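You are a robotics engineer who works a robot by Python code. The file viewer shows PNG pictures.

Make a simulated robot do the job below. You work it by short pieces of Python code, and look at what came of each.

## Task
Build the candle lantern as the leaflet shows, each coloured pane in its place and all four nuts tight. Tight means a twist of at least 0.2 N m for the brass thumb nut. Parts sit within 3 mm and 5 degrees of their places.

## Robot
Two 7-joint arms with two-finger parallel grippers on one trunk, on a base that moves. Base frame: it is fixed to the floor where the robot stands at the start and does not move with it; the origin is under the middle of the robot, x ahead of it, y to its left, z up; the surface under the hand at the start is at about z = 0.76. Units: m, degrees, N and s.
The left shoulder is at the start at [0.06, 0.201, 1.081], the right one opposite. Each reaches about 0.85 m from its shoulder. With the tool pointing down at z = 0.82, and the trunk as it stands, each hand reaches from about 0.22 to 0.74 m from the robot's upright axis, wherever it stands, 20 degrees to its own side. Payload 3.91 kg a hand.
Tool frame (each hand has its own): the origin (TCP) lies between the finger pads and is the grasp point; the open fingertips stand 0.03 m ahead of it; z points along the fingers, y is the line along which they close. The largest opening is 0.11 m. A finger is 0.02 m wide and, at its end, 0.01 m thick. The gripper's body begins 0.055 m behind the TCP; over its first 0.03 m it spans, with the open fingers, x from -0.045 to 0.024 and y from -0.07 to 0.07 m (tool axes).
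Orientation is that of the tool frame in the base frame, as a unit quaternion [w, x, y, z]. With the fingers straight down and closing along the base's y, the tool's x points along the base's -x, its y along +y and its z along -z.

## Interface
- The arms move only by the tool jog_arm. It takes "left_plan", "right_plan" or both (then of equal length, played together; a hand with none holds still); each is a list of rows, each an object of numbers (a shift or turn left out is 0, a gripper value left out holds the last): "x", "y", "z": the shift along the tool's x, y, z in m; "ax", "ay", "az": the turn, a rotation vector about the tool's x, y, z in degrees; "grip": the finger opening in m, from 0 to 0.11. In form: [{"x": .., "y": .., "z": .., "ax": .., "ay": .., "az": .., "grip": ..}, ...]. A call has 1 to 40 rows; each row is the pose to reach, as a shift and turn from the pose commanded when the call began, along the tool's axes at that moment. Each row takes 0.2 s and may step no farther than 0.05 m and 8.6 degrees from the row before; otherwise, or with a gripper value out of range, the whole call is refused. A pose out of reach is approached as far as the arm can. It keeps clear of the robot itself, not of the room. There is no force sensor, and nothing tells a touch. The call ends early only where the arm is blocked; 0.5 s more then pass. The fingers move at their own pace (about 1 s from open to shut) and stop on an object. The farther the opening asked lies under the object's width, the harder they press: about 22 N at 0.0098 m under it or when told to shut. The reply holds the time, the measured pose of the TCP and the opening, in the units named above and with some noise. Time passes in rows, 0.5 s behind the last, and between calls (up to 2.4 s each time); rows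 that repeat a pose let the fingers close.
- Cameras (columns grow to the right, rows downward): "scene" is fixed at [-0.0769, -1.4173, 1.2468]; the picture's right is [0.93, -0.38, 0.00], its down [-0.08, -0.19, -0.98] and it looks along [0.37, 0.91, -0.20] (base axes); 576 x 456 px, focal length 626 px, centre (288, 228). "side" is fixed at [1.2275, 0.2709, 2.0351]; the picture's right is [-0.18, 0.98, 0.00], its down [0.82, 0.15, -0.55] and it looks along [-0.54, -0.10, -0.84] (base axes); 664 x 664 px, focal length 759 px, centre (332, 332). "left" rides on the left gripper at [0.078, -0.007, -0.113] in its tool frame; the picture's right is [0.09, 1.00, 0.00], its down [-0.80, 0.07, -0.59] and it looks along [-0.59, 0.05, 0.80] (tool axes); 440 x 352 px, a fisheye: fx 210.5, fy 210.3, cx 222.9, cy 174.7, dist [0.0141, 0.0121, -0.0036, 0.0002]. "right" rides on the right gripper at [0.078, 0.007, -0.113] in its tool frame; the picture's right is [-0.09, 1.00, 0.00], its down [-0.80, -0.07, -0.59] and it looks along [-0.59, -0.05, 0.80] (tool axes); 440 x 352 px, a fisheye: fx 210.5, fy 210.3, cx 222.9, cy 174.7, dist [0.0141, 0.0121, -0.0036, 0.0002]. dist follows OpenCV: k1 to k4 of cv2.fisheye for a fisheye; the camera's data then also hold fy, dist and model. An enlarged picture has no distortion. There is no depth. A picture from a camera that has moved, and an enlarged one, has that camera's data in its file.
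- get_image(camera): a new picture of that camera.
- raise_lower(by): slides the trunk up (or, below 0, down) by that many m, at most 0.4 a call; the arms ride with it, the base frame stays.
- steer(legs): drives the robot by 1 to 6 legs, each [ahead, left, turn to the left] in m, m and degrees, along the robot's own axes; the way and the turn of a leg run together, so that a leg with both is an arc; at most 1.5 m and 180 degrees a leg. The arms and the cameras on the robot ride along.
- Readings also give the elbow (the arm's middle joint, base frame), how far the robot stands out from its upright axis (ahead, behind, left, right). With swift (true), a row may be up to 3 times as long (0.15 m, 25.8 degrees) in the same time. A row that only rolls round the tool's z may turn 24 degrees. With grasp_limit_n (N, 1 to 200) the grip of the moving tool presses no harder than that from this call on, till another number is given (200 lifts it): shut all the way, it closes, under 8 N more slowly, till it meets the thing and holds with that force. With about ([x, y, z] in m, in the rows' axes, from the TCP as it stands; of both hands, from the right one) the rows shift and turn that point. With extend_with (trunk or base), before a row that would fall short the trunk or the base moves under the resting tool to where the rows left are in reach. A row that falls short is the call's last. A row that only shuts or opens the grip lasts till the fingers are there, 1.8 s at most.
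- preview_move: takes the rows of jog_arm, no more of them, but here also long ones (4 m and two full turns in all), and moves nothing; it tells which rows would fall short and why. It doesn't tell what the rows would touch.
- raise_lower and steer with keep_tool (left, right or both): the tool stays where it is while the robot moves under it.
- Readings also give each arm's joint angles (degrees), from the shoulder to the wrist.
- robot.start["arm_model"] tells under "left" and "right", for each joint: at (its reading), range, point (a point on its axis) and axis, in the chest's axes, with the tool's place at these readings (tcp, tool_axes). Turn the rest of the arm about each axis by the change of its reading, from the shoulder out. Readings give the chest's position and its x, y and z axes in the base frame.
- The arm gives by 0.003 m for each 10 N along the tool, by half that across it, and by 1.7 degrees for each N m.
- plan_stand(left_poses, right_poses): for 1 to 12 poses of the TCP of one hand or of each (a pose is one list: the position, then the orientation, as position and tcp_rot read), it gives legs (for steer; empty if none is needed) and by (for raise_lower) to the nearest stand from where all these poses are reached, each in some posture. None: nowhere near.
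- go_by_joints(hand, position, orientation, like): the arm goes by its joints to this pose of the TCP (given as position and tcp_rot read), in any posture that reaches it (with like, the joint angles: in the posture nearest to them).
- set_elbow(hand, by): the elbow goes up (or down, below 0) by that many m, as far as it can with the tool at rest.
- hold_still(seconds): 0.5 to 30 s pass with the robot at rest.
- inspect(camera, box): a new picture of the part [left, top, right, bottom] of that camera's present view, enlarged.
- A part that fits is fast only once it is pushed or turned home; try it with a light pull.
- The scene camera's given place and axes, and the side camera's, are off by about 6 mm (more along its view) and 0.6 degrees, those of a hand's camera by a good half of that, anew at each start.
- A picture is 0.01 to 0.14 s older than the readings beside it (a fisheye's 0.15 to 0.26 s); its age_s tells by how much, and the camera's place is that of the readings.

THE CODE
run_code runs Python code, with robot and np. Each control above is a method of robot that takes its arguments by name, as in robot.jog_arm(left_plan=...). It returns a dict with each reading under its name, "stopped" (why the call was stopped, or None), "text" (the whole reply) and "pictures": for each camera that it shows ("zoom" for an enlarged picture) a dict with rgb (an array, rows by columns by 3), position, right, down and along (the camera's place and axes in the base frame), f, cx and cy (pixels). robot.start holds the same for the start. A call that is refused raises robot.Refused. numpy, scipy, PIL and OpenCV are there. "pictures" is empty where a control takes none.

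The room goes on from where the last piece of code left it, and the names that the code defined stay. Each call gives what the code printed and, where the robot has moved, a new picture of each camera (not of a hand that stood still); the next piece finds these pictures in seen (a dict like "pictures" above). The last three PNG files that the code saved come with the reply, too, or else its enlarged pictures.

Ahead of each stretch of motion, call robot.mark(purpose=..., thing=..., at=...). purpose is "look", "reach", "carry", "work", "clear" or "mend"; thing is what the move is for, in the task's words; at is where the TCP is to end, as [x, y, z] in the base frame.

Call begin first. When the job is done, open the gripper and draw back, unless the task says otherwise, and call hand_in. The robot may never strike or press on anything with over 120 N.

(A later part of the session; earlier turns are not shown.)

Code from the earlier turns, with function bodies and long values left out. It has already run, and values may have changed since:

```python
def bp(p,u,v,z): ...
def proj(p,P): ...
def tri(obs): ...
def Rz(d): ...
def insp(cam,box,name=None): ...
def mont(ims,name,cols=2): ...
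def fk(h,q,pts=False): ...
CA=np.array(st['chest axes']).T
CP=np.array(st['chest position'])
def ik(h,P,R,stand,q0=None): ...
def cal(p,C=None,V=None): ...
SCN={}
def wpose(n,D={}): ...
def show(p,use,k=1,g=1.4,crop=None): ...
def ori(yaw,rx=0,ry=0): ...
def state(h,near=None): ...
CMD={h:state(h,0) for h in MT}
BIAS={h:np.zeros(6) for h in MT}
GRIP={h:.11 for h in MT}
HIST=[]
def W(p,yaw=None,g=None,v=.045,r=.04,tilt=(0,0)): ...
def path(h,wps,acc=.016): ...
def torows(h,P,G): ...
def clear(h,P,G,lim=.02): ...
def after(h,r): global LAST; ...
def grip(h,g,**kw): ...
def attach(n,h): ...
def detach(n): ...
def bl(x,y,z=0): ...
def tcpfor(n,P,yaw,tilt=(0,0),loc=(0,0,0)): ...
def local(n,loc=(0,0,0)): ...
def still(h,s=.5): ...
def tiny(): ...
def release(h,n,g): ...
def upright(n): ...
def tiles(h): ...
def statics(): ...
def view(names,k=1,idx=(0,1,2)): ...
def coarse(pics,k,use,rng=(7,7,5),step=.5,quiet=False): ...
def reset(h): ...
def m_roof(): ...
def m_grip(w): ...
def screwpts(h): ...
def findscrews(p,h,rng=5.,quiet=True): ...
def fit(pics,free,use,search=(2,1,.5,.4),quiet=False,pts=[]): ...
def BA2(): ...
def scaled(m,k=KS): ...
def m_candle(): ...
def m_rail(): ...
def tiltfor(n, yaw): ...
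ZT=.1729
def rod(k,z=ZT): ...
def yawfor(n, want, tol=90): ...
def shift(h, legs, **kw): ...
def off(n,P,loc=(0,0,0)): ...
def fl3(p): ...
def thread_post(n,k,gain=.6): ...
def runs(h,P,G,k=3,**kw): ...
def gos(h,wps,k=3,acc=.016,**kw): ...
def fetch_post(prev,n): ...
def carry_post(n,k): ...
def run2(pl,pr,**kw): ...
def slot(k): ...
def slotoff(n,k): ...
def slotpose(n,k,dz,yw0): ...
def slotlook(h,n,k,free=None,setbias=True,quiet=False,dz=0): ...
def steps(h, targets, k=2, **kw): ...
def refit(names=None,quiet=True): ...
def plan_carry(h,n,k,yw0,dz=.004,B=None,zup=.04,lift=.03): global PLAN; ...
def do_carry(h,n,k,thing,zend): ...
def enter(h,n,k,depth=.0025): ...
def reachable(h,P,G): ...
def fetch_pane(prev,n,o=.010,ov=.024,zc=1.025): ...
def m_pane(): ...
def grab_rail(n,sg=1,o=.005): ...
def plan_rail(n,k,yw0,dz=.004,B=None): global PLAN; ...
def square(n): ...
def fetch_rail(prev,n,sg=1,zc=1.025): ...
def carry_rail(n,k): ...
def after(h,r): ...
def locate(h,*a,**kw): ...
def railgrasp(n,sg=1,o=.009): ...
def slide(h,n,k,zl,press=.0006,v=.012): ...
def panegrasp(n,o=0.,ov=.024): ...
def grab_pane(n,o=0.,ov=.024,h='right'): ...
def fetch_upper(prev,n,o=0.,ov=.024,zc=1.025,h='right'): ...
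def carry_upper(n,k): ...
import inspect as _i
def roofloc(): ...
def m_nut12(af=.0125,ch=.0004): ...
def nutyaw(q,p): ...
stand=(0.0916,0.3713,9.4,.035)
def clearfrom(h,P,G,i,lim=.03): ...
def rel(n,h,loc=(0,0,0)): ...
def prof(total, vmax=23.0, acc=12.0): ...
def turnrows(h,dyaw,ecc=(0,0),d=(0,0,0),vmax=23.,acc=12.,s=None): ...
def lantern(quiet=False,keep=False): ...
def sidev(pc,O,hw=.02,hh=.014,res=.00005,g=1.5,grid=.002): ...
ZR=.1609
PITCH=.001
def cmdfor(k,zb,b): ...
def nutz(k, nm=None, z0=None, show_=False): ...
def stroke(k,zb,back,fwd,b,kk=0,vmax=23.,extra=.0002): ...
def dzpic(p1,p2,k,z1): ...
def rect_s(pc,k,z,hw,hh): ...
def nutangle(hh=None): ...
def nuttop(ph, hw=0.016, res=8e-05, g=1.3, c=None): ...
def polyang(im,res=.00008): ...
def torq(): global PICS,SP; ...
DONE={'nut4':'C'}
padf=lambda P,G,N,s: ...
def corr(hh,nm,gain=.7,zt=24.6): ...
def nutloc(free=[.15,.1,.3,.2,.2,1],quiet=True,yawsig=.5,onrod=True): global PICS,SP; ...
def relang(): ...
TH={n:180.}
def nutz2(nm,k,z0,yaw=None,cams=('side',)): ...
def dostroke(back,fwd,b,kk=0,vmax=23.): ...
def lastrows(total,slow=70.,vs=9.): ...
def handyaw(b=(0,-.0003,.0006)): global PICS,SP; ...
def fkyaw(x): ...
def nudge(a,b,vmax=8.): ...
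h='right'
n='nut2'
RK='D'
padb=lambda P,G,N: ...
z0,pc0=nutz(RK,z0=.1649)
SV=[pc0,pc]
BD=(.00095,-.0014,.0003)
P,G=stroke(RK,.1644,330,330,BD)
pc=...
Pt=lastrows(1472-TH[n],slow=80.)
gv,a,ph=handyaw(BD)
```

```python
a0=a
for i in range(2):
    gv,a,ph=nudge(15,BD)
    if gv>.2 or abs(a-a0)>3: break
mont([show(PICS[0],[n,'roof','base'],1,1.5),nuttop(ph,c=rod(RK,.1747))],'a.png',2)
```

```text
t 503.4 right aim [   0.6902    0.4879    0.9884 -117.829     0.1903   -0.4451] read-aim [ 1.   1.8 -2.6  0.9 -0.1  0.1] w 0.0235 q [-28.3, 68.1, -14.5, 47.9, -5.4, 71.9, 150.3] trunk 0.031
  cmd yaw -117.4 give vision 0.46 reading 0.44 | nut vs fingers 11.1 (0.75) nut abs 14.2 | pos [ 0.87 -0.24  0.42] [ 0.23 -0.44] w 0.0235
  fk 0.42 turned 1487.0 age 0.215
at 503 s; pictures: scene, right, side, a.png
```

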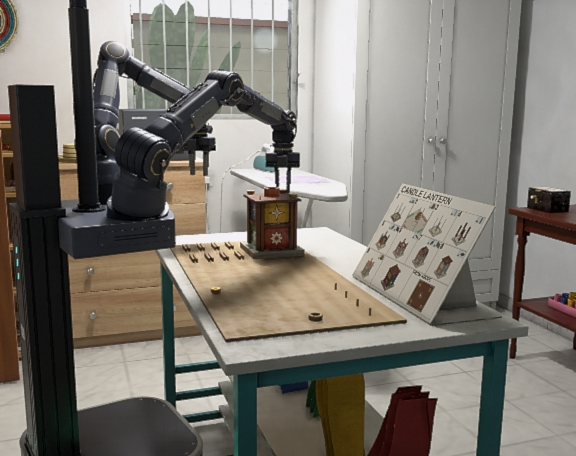

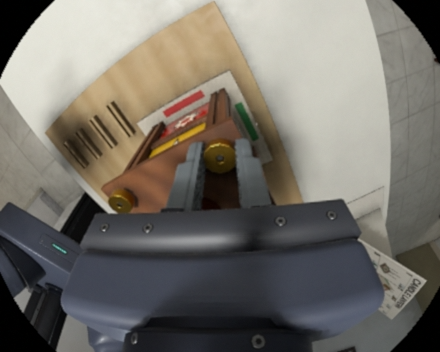

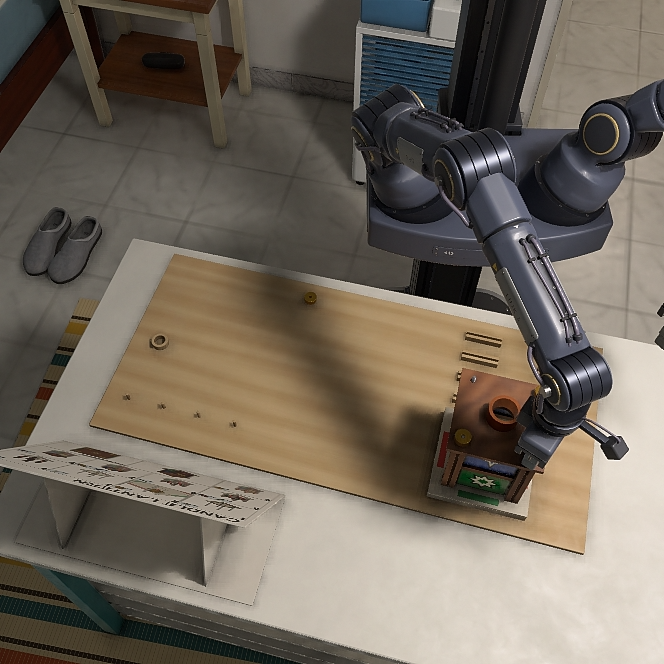

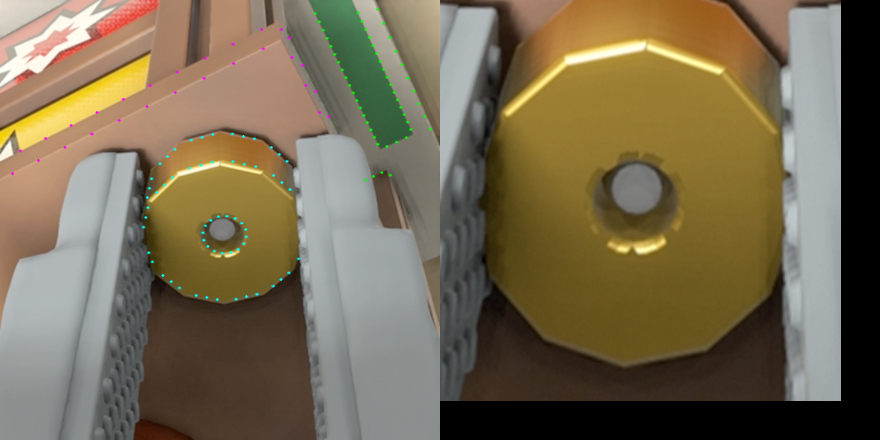

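```python
SCN[n].update(t=rod(RK,.1609),R=Rz(14.2),parent=None); DONE[n]=RK
BIAS[h]=np.array([.0004,-.0005,.0003,-.15,-.2,.1])
pr=wpose('nut1')[0]+[0,0,.0335]
for q3 in(-40,-17,0,20,40):
    for q5 in (0,):
        q,e=ik(h,pr,ori(0),stand,[40,40,q3,135,q5,-15,0]); t,R,PP=fk(h,q,True); el=Rz(stand[2])@(CA@PP[3]+CP)+[stand[0],stand[1],stand[3]]; print(q3,np.round(q,1),round(e,2),'elbow',np.round(el,3))
g0=GRIP[h]; GRIP[h]=.04; s0=CMD[h]+BIAS[h]; PL={}
for yr in(-58.4,-28.4,1.6,31.6):
    Pr,Gr=path(h,[W(s0[:3]+[0,0,.05],s0[3],v=.02,r=.015),W([.53,.27,1.03],s0[3]+(yr-s0[3])*.5,g=.042,v=.045,r=.08),W(pr+[.01,0,.06],yr,v=.04,r=.04),W(pr,yr,v=.012,r=0)])
    PL[yr]=(Pr,Gr); print(yr,len(Pr),clearfrom(h,Pr,Gr,1),'|',robot.preview_move(right_plan=torows(h,Pr,Gr))['text'][:400])
GRIP[h]=g0; tiny()
```

```text
-40 [ 15.7  49.9 -40.  140.6 -40.9 -22.2   9.4] 0.0 elbow [0.452 0.085 1.297]
-17 [ 36.6  41.7 -17.  140.6   7.4 -16.3 -45.9] 0.0 elbow [0.396 0.003 1.307]
0 [ 52.3  40.2  -0.  140.6  36.5 -20.6 -79.3] 0.0 elbow [ 0.356 -0.043  1.3  ]
20 [  70.8   42.3   20.   140.6   53.4  -30.3 -101.4] 0.0 elbow [ 0.305 -0.089  1.277]
40 [  88.8   49.9   40.   140.6   61.2  -44.  -115.9] 0.0 elbow [ 0.241 -0.13   1.232]
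-58.4 24 hand-base:29.5@0 hand-nut2:23.1@0 hand-roof:22.9@3 hand-nut1:7.3@20 hand-mat:3.6@21 | every row is in reach
-28.4 24 hand-base:29.5@0 hand-nut2:23.1@0 hand-roof:22.9@3 hand-nut1:7.9@20 hand-mat:3.6@21 | every row is in reach
1.6 25 hand-nut2:24.4@0 hand-roof:22.9@3 hand-nut1:8.7@21 hand-mat:3.6@22 | every row is in reach
31.6 29 hand-nut2:24.2@0 hand-roof:22.9@4 hand-nut1:7.8@25 hand-mat:3.6@26 | every row is in reach
at 503 s; pictures: scene, side, a.png
```

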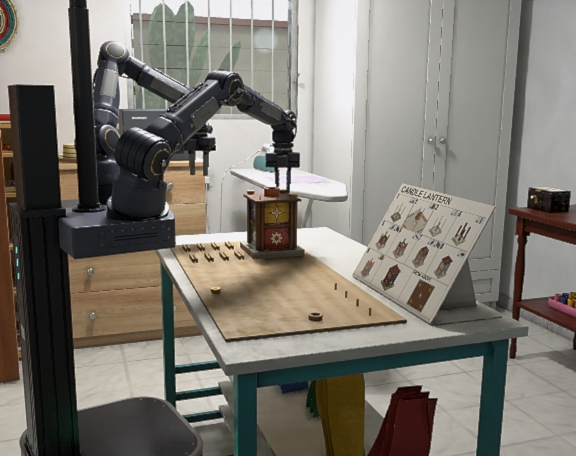

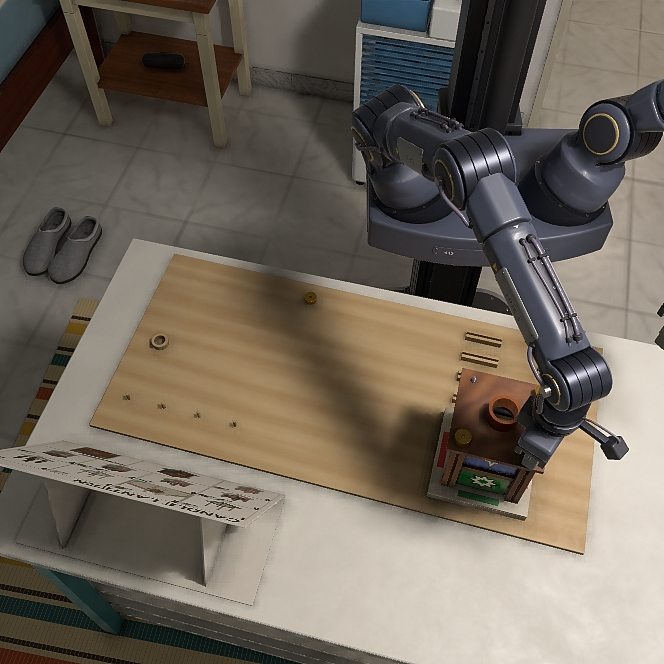

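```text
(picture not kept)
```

```python
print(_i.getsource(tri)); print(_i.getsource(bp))
ps=robot.get_image(camera='side')['pictures']['side']; ps['cam']='side'; pc=robot.get_image(camera='scene')['pictures']['scene']; pc['cam']='scene'
a=insp('side',[350,130,480,270]); b=insp('scene',[50,170,200,290]); mont([a['rgb'],b['rgb']],'a.png',2)
for nm,uv in(('front right top corner',(369,222)),('front right bottom corner',(369,245))):
    print(nm,[np.round(bp(cal(ps),uv,z),3) for z in(.96,1.0,1.04)])
print(np.round(proj(cal(pc),np.array([[.25,.16,.96],[.25,.16,1.0],[.25,.16,1.04]])),0))
```

```text
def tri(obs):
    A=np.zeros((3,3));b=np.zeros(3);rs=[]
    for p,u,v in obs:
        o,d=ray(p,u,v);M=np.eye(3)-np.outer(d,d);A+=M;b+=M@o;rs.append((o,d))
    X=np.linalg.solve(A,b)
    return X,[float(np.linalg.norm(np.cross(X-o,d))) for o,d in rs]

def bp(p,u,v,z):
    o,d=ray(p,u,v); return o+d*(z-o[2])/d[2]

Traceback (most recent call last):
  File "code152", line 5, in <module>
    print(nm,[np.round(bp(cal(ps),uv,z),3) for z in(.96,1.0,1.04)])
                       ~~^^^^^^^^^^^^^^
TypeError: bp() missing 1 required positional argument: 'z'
at 503 s; pictures: a.png
```

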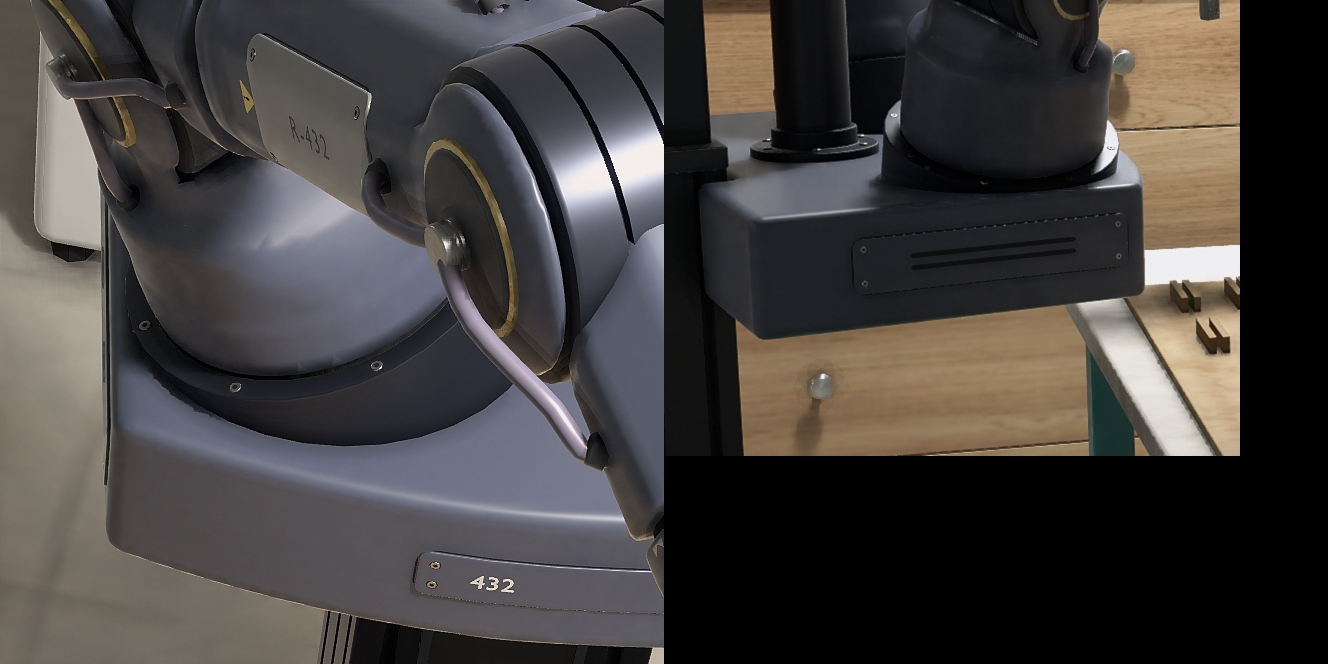

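```python
Xb=tri([(cal(a),110,545),(cal(b),1143-664,293)]); Xt=tri([(cal(a),112,425),(cal(b),1141-664,178)]); print(Xb,Xt)
for yr,(Pr,Gr) in PL.items():
    cp=np.array([s[:3]+ori(*s[3:])@[.085,.007,-.118] for s in Pr]); d=np.hypot(cp[:,0]-Xb[0][0],np.minimum(cp[:,1]-Xb[0][1],0))
    print(yr,np.round(cp[-1],3),'least plan distance to plate',round(d.min(),3))
tiny()
```

```text
(array([0.2564, 0.1668, 0.8754]), [0.0002624076664782791, 0.00026240766647825576]) (array([0.2587, 0.1654, 0.9546]), [0.0020252156391318255, 0.002025215639131966])
-58.4 [0.296 0.141 0.921] least plan distance to plate 0.047
-28.4 [0.263 0.112 0.921] least plan distance to plate 0.05
1.6 [0.25 0.07 0.92] least plan distance to plate 0.06
31.6 [0.259 0.027 0.92 ] least plan distance to plate 0.074
at 503 s; pictures: a.png
```

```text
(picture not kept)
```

```python
robot.mark(purpose='clear',thing='brass thumb nut',at=fl3(CMD[h][:3]+[0,0,.05]))
grip(h,.04); print('spring-back reading',round(HIST[-2]['rd'][3]-HIST[-1]['rd'][3],2),'fk',fkyaw(HIST[-2]),fkyaw(HIST[-1]))
n='nut1'; Pr,Gr=PL[1.6]
robot.mark(purpose='reach',thing='brass thumb nut',at=fl3(pr))
runs(h,Pr,Gr,k=2)
locate(h,{n:[.3,.3,.1,0,0,3]},near=wpose(n)[0]+[0,0,.01]); print(rel(n,h,(0,0,.009)))
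view([n,h])
```

```text
t 504.2 right aim [   0.6896    0.489     0.9867 -117.5       0.       -0.05  ] read-aim [ 0.9 -0.  -1.8  0.2  0.  -0.2] w 0.0393 q [-28.3, 68.2, -14.6, 47.8, -5.3, 72.0, 150.8] trunk 0.031
spring-back reading 0.41 fk 0.42 -0.14
t 510.3 right aim [0.3356 0.0654 0.8029 1.6    0.     0.    ] read-aim [ 0.8  0.7 -0.5 -0.2  0.3 -0.1] w 0.0418 q [8.3, 56.6, -48.9, 140.4, -52.5, -29.7, 23.3] trunk 0.031
 fit right [-0.52 -0.25 -0.37 -0.1   0.16  0.07] sd [0.08 0.07 0.1  0.05 0.06 0.08]
 fit nut1 [ 0.65  0.16  0.15  0.    0.   -0.05] sd [0.09 0.07 0.08 0.   0.   1.29]
   right/nut1:78,0.06 side/nut1:62,0.23 scene/nut1:16,0.21
   screws px si(0.3,-0.5) si(0.2,-0.6) si(-0.1,-0.1) si(-0.2,0.0) sc(0.3,0.8) sc(0.3,1.8)
  true [0.3359 0.0653 0.8035 1.4828 0.0754 0.1944] true-cmd [ 0.65 -0.54  0.86 -0.27 -0.12  0.29]
(array([-0.49,  0.16, 24.9 ]), array([179.92,   0.19, 179.93]))
at 510 s; pictures: scene, right, side, a.png
```

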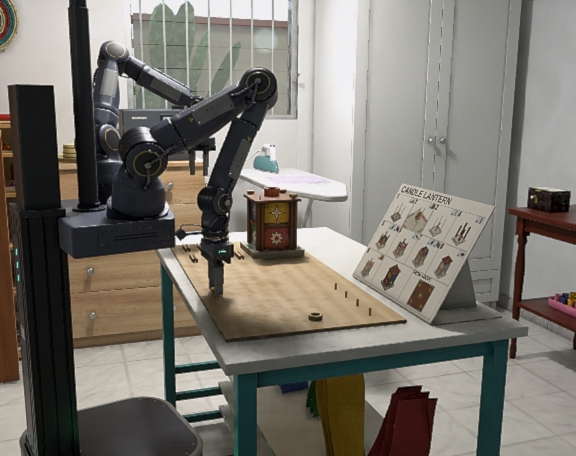

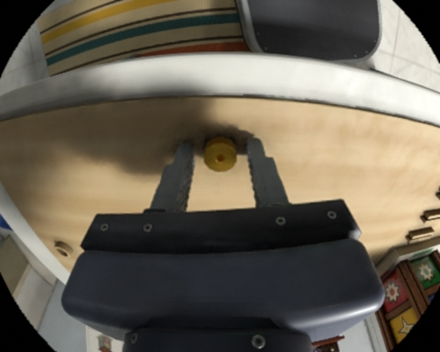

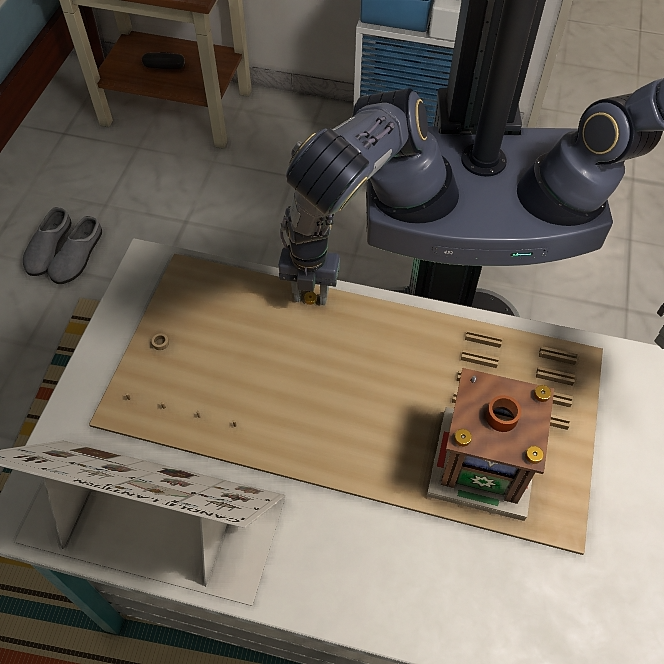

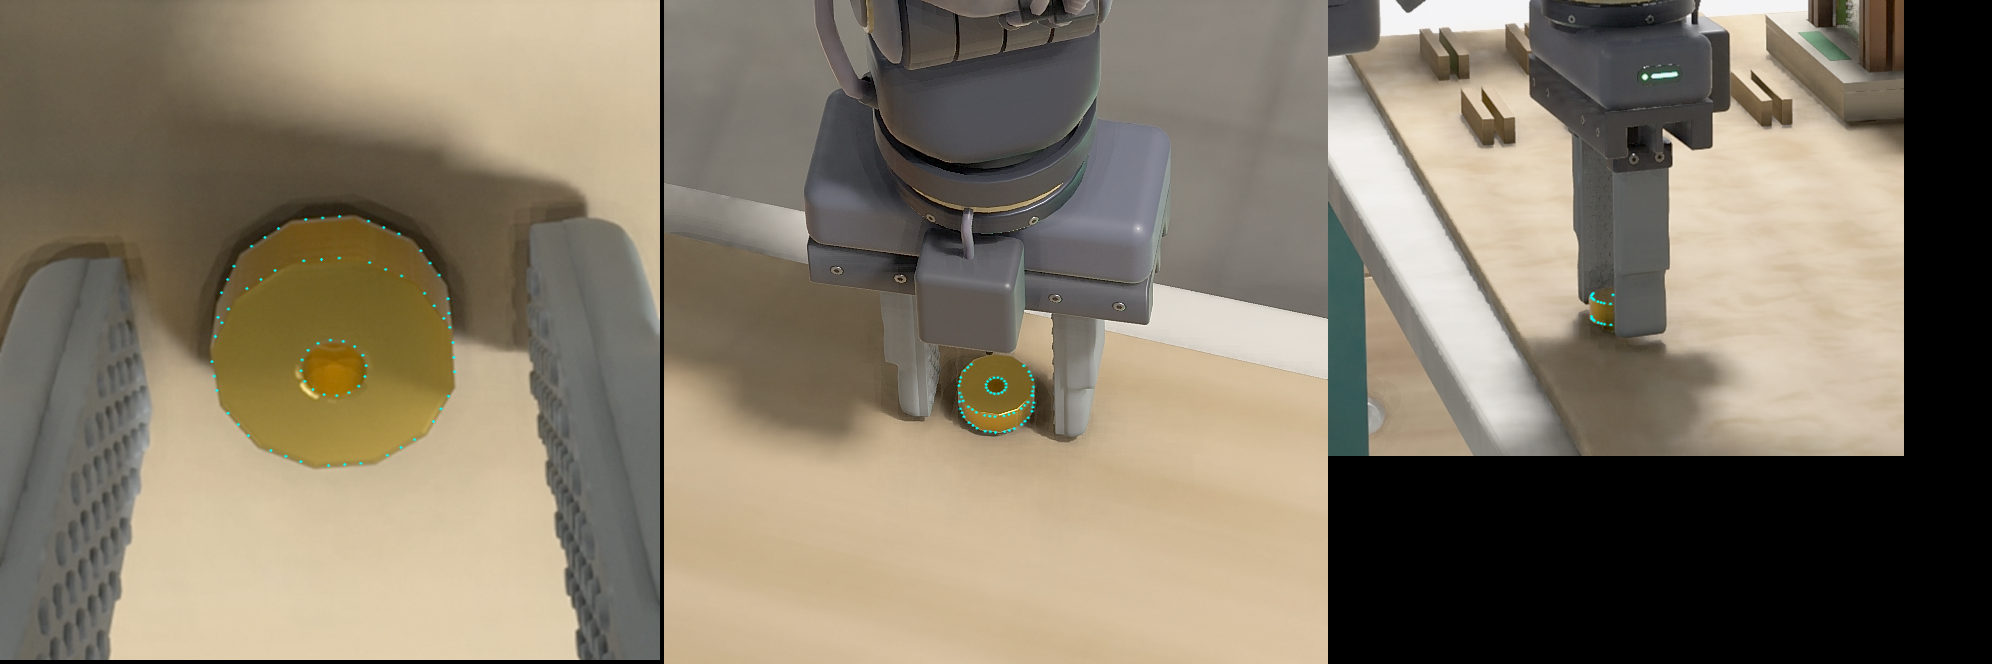

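```python
grip(h,0.); locate(h,{n:[.5,.5,.1,0,0,3]},near=wpose(n)[0]+[0,0,.01],quiet=True); print(rel(n,h,(0,0,.009))); attach(n,h)
RK='A'; yw=60.
BIAS[h]=np.array([.0003,-.0008,.0003,-.25,-.2,0.])
s0=CMD[h]+BIAS[h]; tgt=tcpfor(n,rod(RK,ZT+.004),yw); print(tgt)
P,G=path(h,[W(s0[:3]+[.008,0,.05],s0[3],v=.03,r=.03),W([.50,.25,1.025],35,v=.045,r=.08),W(tgt+[0,0,.03],yw,v=.04,r=.02),W(tgt,yw,v=.012,r=0)])
print(np.round(P[:,:4],3)); print(clear(h,P,G,.03))
cp=np.array([s[:3]+ori(*s[3:])@[.085,.007,-.118] for s in P]); print('camera to plate',np.hypot(cp[:,0]-.257,np.minimum(cp[:,1]-.166,0)).min())
if reachable(h,P,G):
    robot.mark(purpose='carry',thing='brass thumb nut',at=fl3(tgt-[0,0,.012]))
    runs(h,P,G,k=3)
    locate(h,{n:[.5,.3,.8,.5,.5,2]},near=rod(RK,ZT+.008)); print(rel(n,h,(0,0,.009)), local(n))
    view([n,h,'roof','base'])
```

```text
t 511.7 right aim [0.3359 0.0653 0.8035 1.4828 0.0754 0.1944] read-aim [ 0.4  0.6 -1.6  0.2 -0.1 -0.1] w 0.025 q [8.2, 56.8, -48.9, 140.3, -52.3, -29.8, 23.0] trunk 0.031
  true [0.336  0.0654 0.8034 1.6789 0.0506 0.3188] true-cmd [ 0.76 -0.5   0.75 -0.07 -0.15  0.42]
(array([ 0.02,  0.04, 24.77]), array([ 179.94,    0.32, -179.65]))
[0.5717 0.3873 1.003 ]
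[[ 0.336  0.066  0.81   1.75 ]
 [ 0.34   0.066  0.831  1.817]
 [ 0.35   0.074  0.857  3.265]
 [ 0.37   0.097  0.882  7.443]
 [ 0.392  0.124  0.907 12.267]
 [ 0.415  0.151  0.931 17.09 ]
 [ 0.437  0.177  0.956 21.913]
 [ 0.46   0.204  0.981 26.741]
 [ 0.483  0.233  1.002 32.03 ]
 [ 0.504  0.264  1.017 37.728]
 [ 0.523  0.296  1.026 43.505]
 [ 0.541  0.329  1.029 49.571]
 [ 0.557  0.361  1.031 55.331]
 [ 0.568  0.381  1.03  58.946]
 [ 0.571  0.387  1.021 60.129]
 [ 0.571  0.388  1.01  60.25 ]
 [ 0.571  0.388  1.003 60.25 ]]
hand-mat:6.0@0 nut1-mat:2.2@0 nut1-base:6.7@16 hand-base:13.0@16 nut1-roof:16.0@16 hand-roof:19.8@16 nut1-post1:23.9@16 nut1-Y1:24.4@16 nut1-B1:25.0@16 hand-post1:27.7@16 hand-Y1:28.2@16 hand-B1:29.3@16
camera to plate 0.0739093383889796
t 516.9 right aim [ 0.5717  0.3873  1.003  60.      0.      0.    ] read-aim [ 1.1 -1.  -1.2 -0.3  0.   0.2] w 0.025 q [-7.1, 42.7, 19.9, 93.1, -36.9, 60.4, -4.7] trunk 0.031
 coarse right [-0.5  0.5  0. ] score 37.9 next 35.7
 fit right [ 0.51  0.09 -0.17 -0.03  0.12 -0.08] sd [0.06 0.07 0.08 0.02 0.02 0.03]
 fit nut1 [ 0.16  0.03 -0.21 -0.09  0.03 -0.2 ] sd [0.09 0.1  0.12 0.39 0.38 1.39]
   right/base:301,0.13 right/post1:148,0.21 right/nut1:72,0.13 right/post3:13,0.28 right/G1:36,0.40 right/R2:49,0.12 right/rail2:117,0.16 right/roof:121,0.12 side/nut1:15,0.13 scene/nut1:44,0.13 right/post2:168,0.40 right/nut4:44,0.23
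   screws px sc(-0.3,0.4) sc(-0.3,0.2) sc(-0.1,-0.0) sc(-0.1,0.1)
  true [ 0.5717  0.3873  1.0031 59.7956 -0.006   0.2582] true-cmd [ 0.25 -0.73  0.33 -0.45 -0.21  0.26]
(array([ 0.18,  0.06, 24.55]), array([-179.97,    0.29, -179.84])) (array([-55.31, -55.08, 177.14]), array([ 0.25, -0.15, 64.25]))
at 517 s; pictures: scene, right, side, a.png
```

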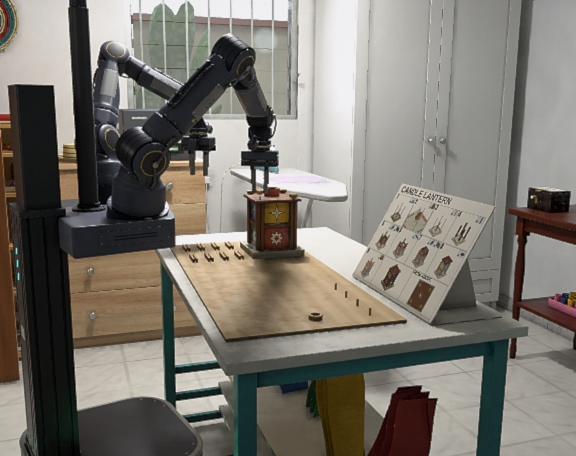

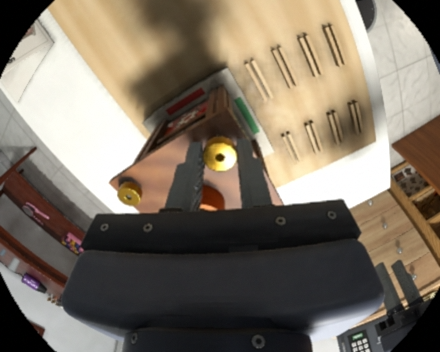

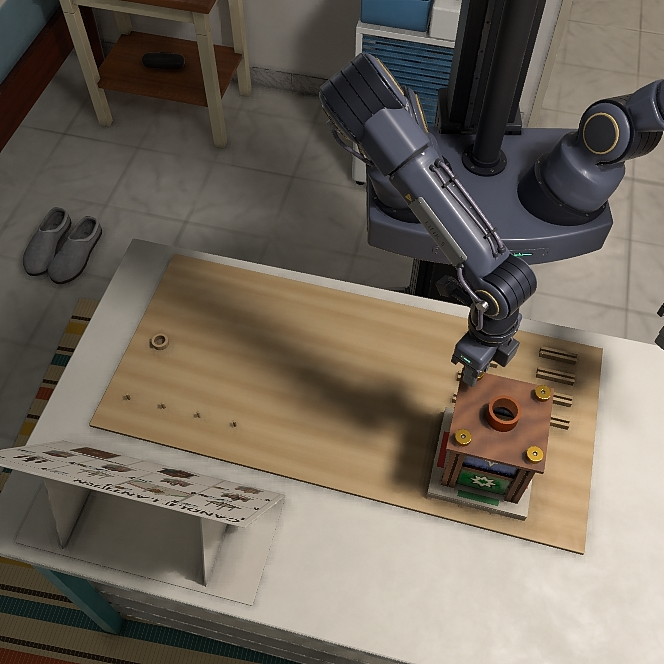

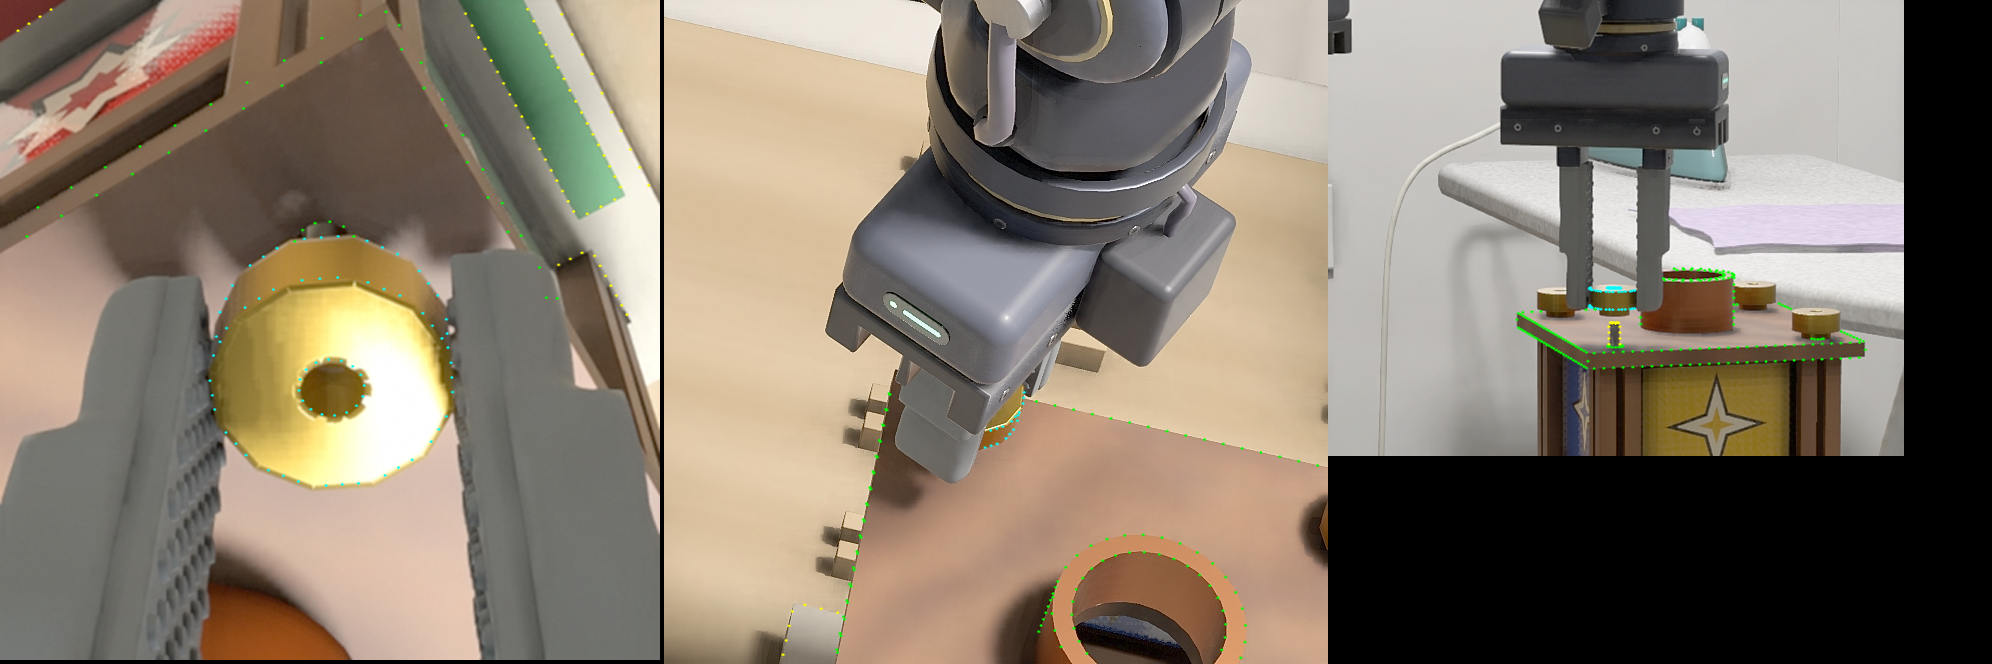

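```python
steps(h,[(CMD[h]+np.r_[.0002,0,-.003,0,0,0],1),(CMD[h]+np.r_[.0002,0,-.0075,0,0,0],2)],k=1); e=nutloc(); ok=False
if e[2]<171.3 and np.hypot(*e[:2])<.85:
    dz=(e[2]-164.9+1.6)*1e-3
    steps(h,[(CMD[h]+np.r_[0,0,-dz,0,0,0],3)],k=1); z_=BIAS[h][2]; e=nutloc(); print('press mm',round((BIAS[h][2]-z_)*1000,2)); ok=abs(e[2]-164.9)<.5 and BIAS[h][2]-z_>.0007
if ok:
    ecc=rel(n,h,(0,0,.005))[0][:2]; z0,pc0=nutz(RK,z0=.1649)
    robot.mark(purpose='work',thing='brass thumb nut',at=fl3(state(h)[:3]-[0,0,.004]))
    Pt=turnrows(h,-180,tuple(ecc),(0,0,-.0001)); assert reachable(h,Pt,[0.]*len(Pt))
    runs(h,Pt,[0.]*len(Pt),k=0); TH[n]=180.
    a,ph=relang(); z,pc=nutz(RK,z0=.1644); SV=[pc0,pc]; print(dzpic(pc0,pc,RK,.1649)); print(LAST['right joints allow a turn about the tool\'s z of'])
    mont([sidev(q,rod(RK,ZR+.008)) for q in SV[-2:]],'a.png',2)
else: view([n,h,'roof','base'])
```

```text
t 518.2 right aim [ 0.5719  0.3873  0.9956 59.7956 -0.006   0.2582] read-aim [ 0.4  0.6 -1.6  0.2  0.  -0.1] w 0.025 q [-7.1, 43.4, 19.4, 93.5, -37.4, 59.3, -4.3] trunk 0.031
  true [ 0.5714  0.3871  0.9953 59.7886 -0.0133  0.2238] true-cmd [-0.27 -0.95  0.1  -0.46 -0.21  0.22]
  nut off rod [-0.61 -0.31] bottom z 169.33 ang [ 0.21 -0.13 64.19] | in hand [ 0.17  0.09 24.63]
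t 519.1 right aim [ 0.5714  0.3871  0.9893 59.7886 -0.0133  0.2238] read-aim [ 1.2  2.1  2.4  0.2  0.1 -0.2] w 0.025 q [-7.1, 43.9, 19.2, 93.6, -37.7, 58.7, -4.1] trunk 0.031
  true [ 0.5717  0.3872  0.9913 59.7676 -0.0316  0.2044] true-cmd [ 0.1  -0.92  2.06 -0.48 -0.23  0.2 ]
  nut off rod [-0.22 -0.23] bottom z 164.99 ang [ 0.18 -0.04 64.19] | in hand [ 0.12  0.1  24.91]
press mm 1.96
  nut (array([-55.05, -55.02, 164.99]), array([ 0.  ,  0.  , 64.38]))
t 521.5 right aim [   0.5715    0.3871    0.9912 -120.2324   -0.0316    0.2044] read-aim [ 0.4  0.8 -0.8  0.5  0.1 -0. ] w 0.025 q [-35.4, 44.3, -21.8, 93.7, -4.9, 50.8, 151.2] trunk 0.031
  nut vs fingers -0.9 (0.77) in hand [ 0.55  0.14 32.51]
  nut (array([-55.01, -55.05, 164.5 ]), array([   0. ,    0. , -116.5]))
(np.float64(0.5), 0.99)
[70.0, -360.0]
at 521 s; pictures: scene, right, side, a.png
```

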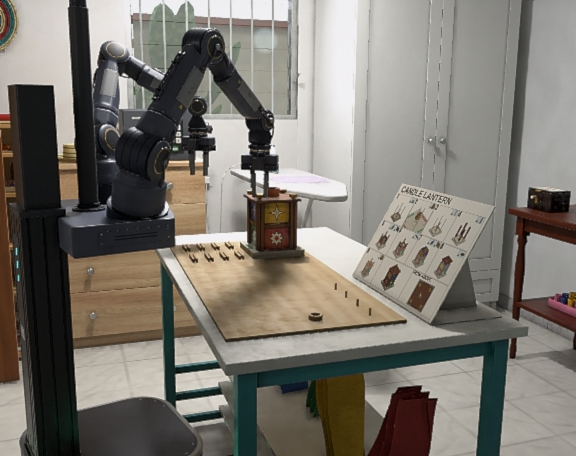

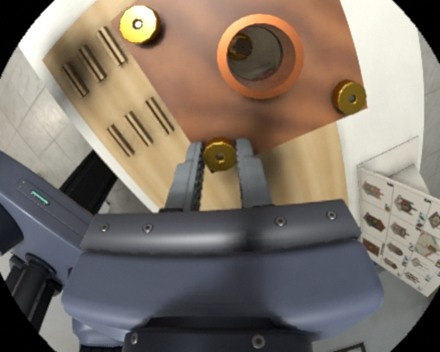

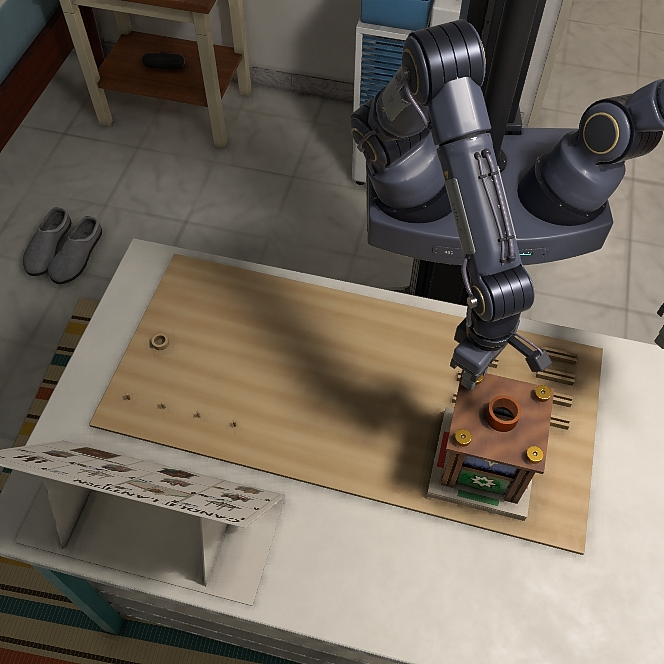

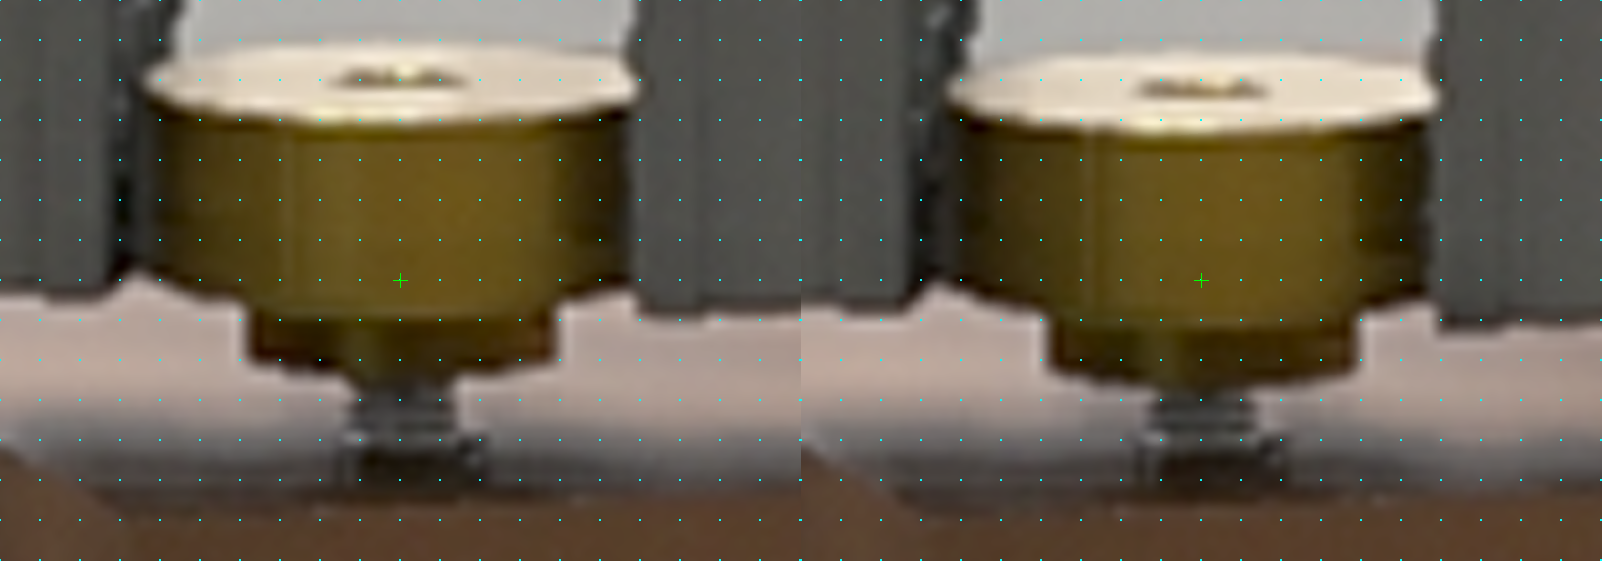

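```python
BA=(.0001,-.0008,.0003)
P,G=stroke(RK,.1644,330,330,BA); assert reachable(h,P,G)
for i in range(3):
    zp=.1649-TH[n]/360*PITCH
    ze=dostroke(330,330,BA); a,ph=relang(); z,pc=nutz(RK,z0=ze); SV.append(pc); dz=dzpic(SV[-2],SV[-1],RK,zp); print('expected',ze,'sank',dz,'turned',TH[n],'read-cmd yaw',round(HIST[-1]['rd'][3]-CMD[h][3],2),'fk',fkyaw(HIST[-1]))
    if abs(dz[0]-.92)>.2 or LAST['stopped']: break
l=lantern(quiet=True)
mont([sidev(q,rod(RK,ZR+.008)) for q in SV[-2:]],'a.png',2)
```

```text
t 529.9 right aim [   0.5717    0.3872    0.991  -120.2324   -0.0316    0.2044] read-aim [ 0.7  1.4 -2.1  0.4  0.1 -0. ] w 0.0241 q [-35.3, 44.4, -21.6, 93.6, -5.0, 50.9, 151.5] trunk 0.031
  nut vs fingers -1.3 (0.78) in hand [-0.19  0.14 32.95]
  nut (array([-55.02, -55.04, 163.59]), array([   0. ,    0. , -116.7]))
expected 0.1634833333333333 sank (np.float64(0.9), 0.99) turned 510.0 read-cmd yaw -0.09 fk -0.21
t 538.1 right aim [   0.5717    0.3872    0.9901 -120.2324   -0.0316    0.2044] read-aim [-0.1 -0.5 -3.1  0.2  0.2 -0.2] w 0.0235 q [-35.0, 44.4, -21.3, 94.0, -5.3, 50.2, 151.7] trunk 0.031
  nut vs fingers 5.8 (0.76) in hand [ 0.53  0.13 32.14]
  nut (array([-55.05, -54.99, 162.68]), array([   0.  ,    0.  , -109.32]))
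expected 0.16256666666666666 sank (np.float64(0.9), 0.99) turned 840.0 read-cmd yaw -0.25 fk -0.23
t 546.3 right aim [   0.5717    0.3872    0.9892 -120.2324   -0.0316    0.2044] read-aim [ 0.1 -0.1 -2.7  0.2  0.  -0.2] w 0.0244 q [-34.3, 44.3, -20.3, 93.9, -6.1, 50.2, 152.4] trunk 0.031
  nut vs fingers 5.9 (0.79) in hand [ 0.21  0.16 32.44]
  nut (array([-55.  , -55.  , 161.81]), array([   0.  ,    0.  , -109.46]))
expected 0.16165 sank (np.float64(0.95), 1.0) turned 1170.0 read-cmd yaw -0.25 fk -0.31
  moved {'base': (array([-0.18,  0.22,  0.01]), array([-0.03,  0.06,  0.19])), 'roof': (array([-0.13,  0.2 , -0.09]), array([-0.05,  0.05,  0.11]))}
at 546 s; pictures: scene, side, a.png
```

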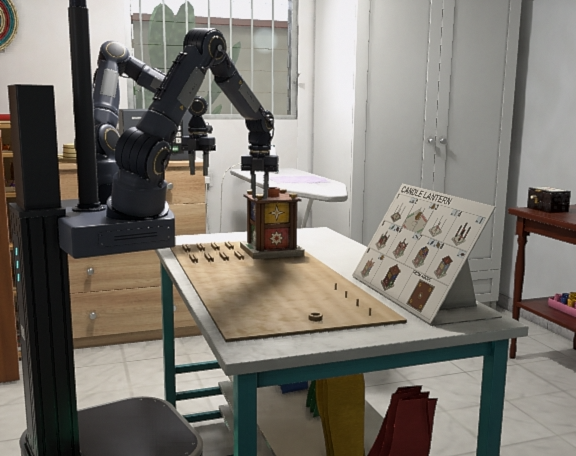

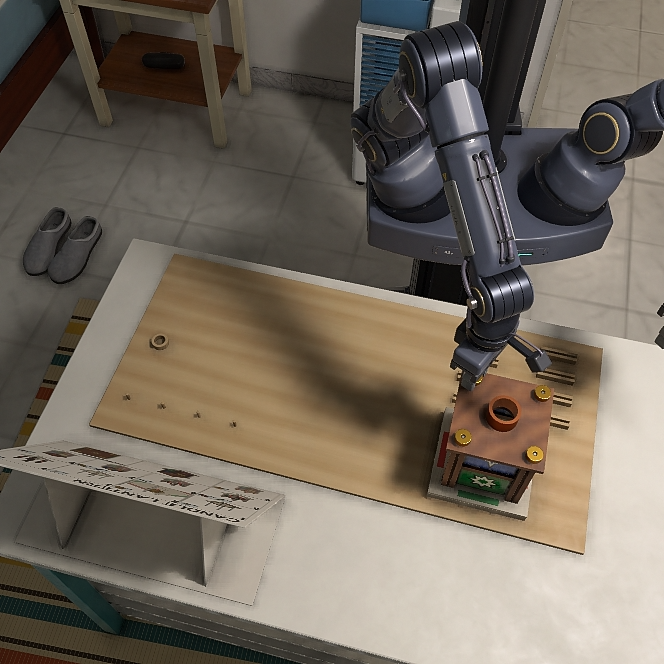

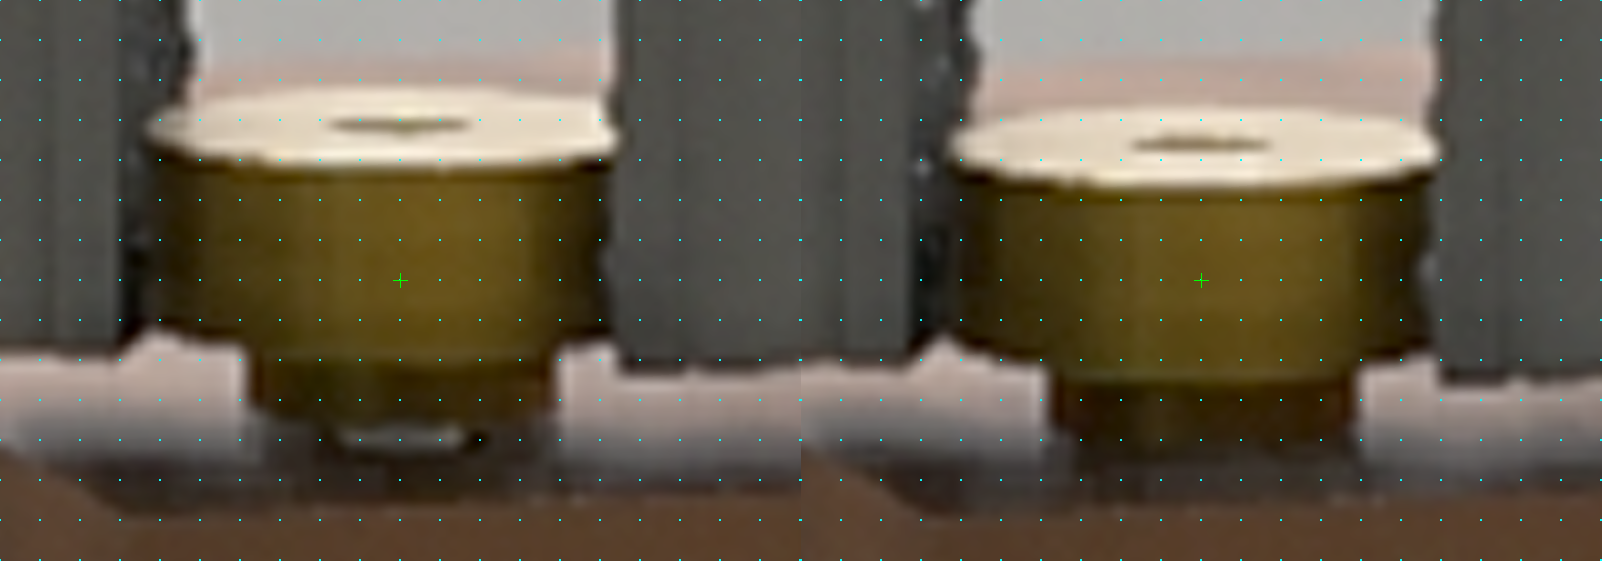

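```python
TH[n]=1164.
dostroke(335.9,0,BA)
Pt=lastrows(1484-TH[n],slow=80.); runs(h,Pt,[0.]*len(Pt),k=3); TH[n]=1484.
gv,a,ph=handyaw(BA); print('fk',fkyaw(HIST[-1]))
mont([show(PICS[0],[n,'roof','base'],1,1.5),nuttop(ph,c=rod(RK,.1747))],'a.png',2)
```

```text
t 551.4 right aim [  0.5717   0.3872   0.9894 215.6676  -0.0316   0.2044] read-aim [-0.   0.3 -3.   0.3  0.2 -0.3] w 0.0241 q [11.6, 53.7, 48.8, 93.9, -59.7, 72.1, -146.5] trunk 0.031
t 556.7 right aim [   0.5717    0.3872    0.9885 -104.3324   -0.0316    0.2044] read-aim [-0.2  1.1 -3.   0.5  0.2 -0.4] w 0.0251 q [-31.8, 43.7, -16.6, 94.2, -9.7, 50.1, 139.0] trunk 0.031
  cmd yaw -103.8 give vision 0.17 reading 0.04 | nut vs fingers -7.3 (0.72) nut abs 9.1 | pos [ 0.22 -0.71  0.44] [ 0.11 -0.24] w 0.0251
fk -0.02
at 557 s; pictures: scene, right, side, a.png
```

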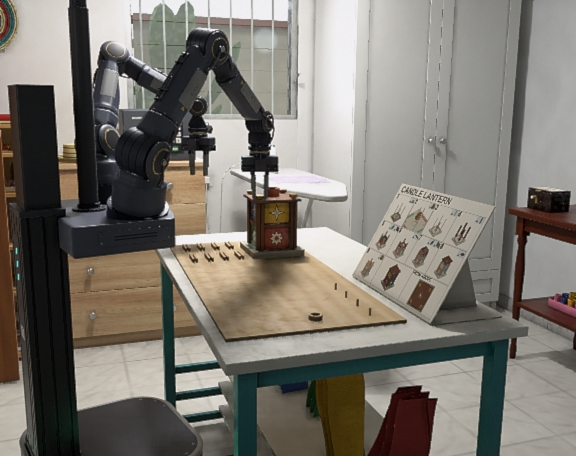

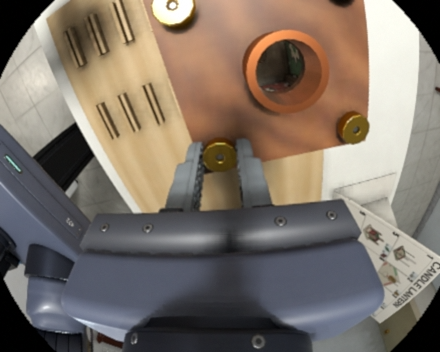

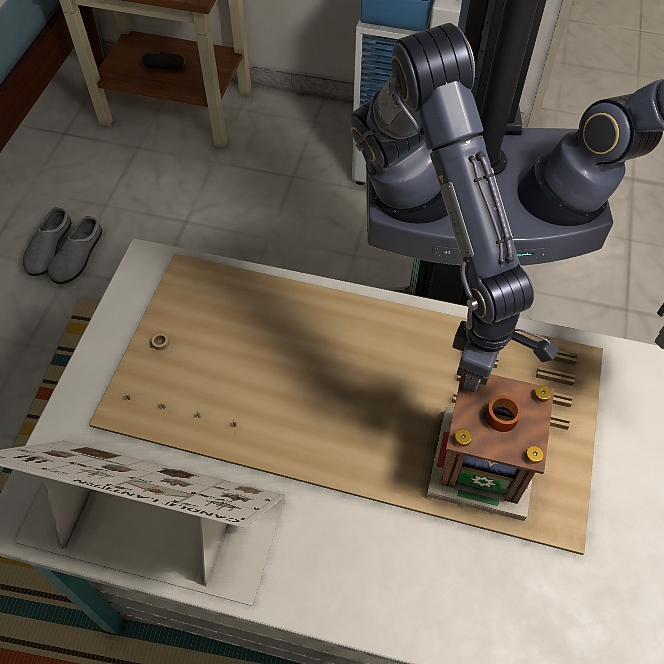

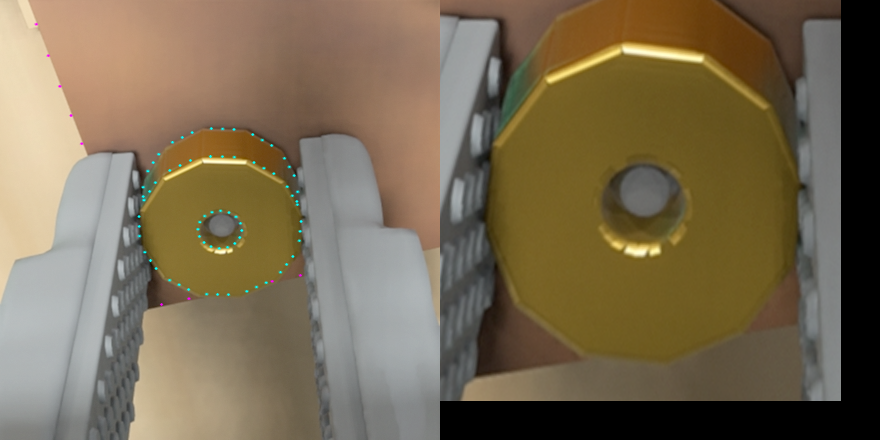

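```python
gv,a,ph=nudge(17,BA)
mont([show(PICS[0],[n,'roof','base'],1,1.5),nuttop(ph,c=rod(RK,.1747))],'a.png',2)
```

```text
t 558.2 right aim [   0.5717    0.3872    0.9885 -121.3324   -0.0316    0.2044] read-aim [-0.1  1.1 -2.8  1.   0.  -0.2] w 0.0233 q [-34.7, 44.5, -20.9, 93.9, -5.6, 50.1, 152.4] trunk 0.031
  cmd yaw -120.8 give vision 0.39 reading 0.50 | nut vs fingers 8.0 (0.71) nut abs 7.5 | pos [ 0.21 -0.52  0.83] [ 0.25 -0.06] w 0.0233
  fk 0.42 turned 1501.0 age 0.205
at 558 s; pictures: scene, right, side, a.png
```

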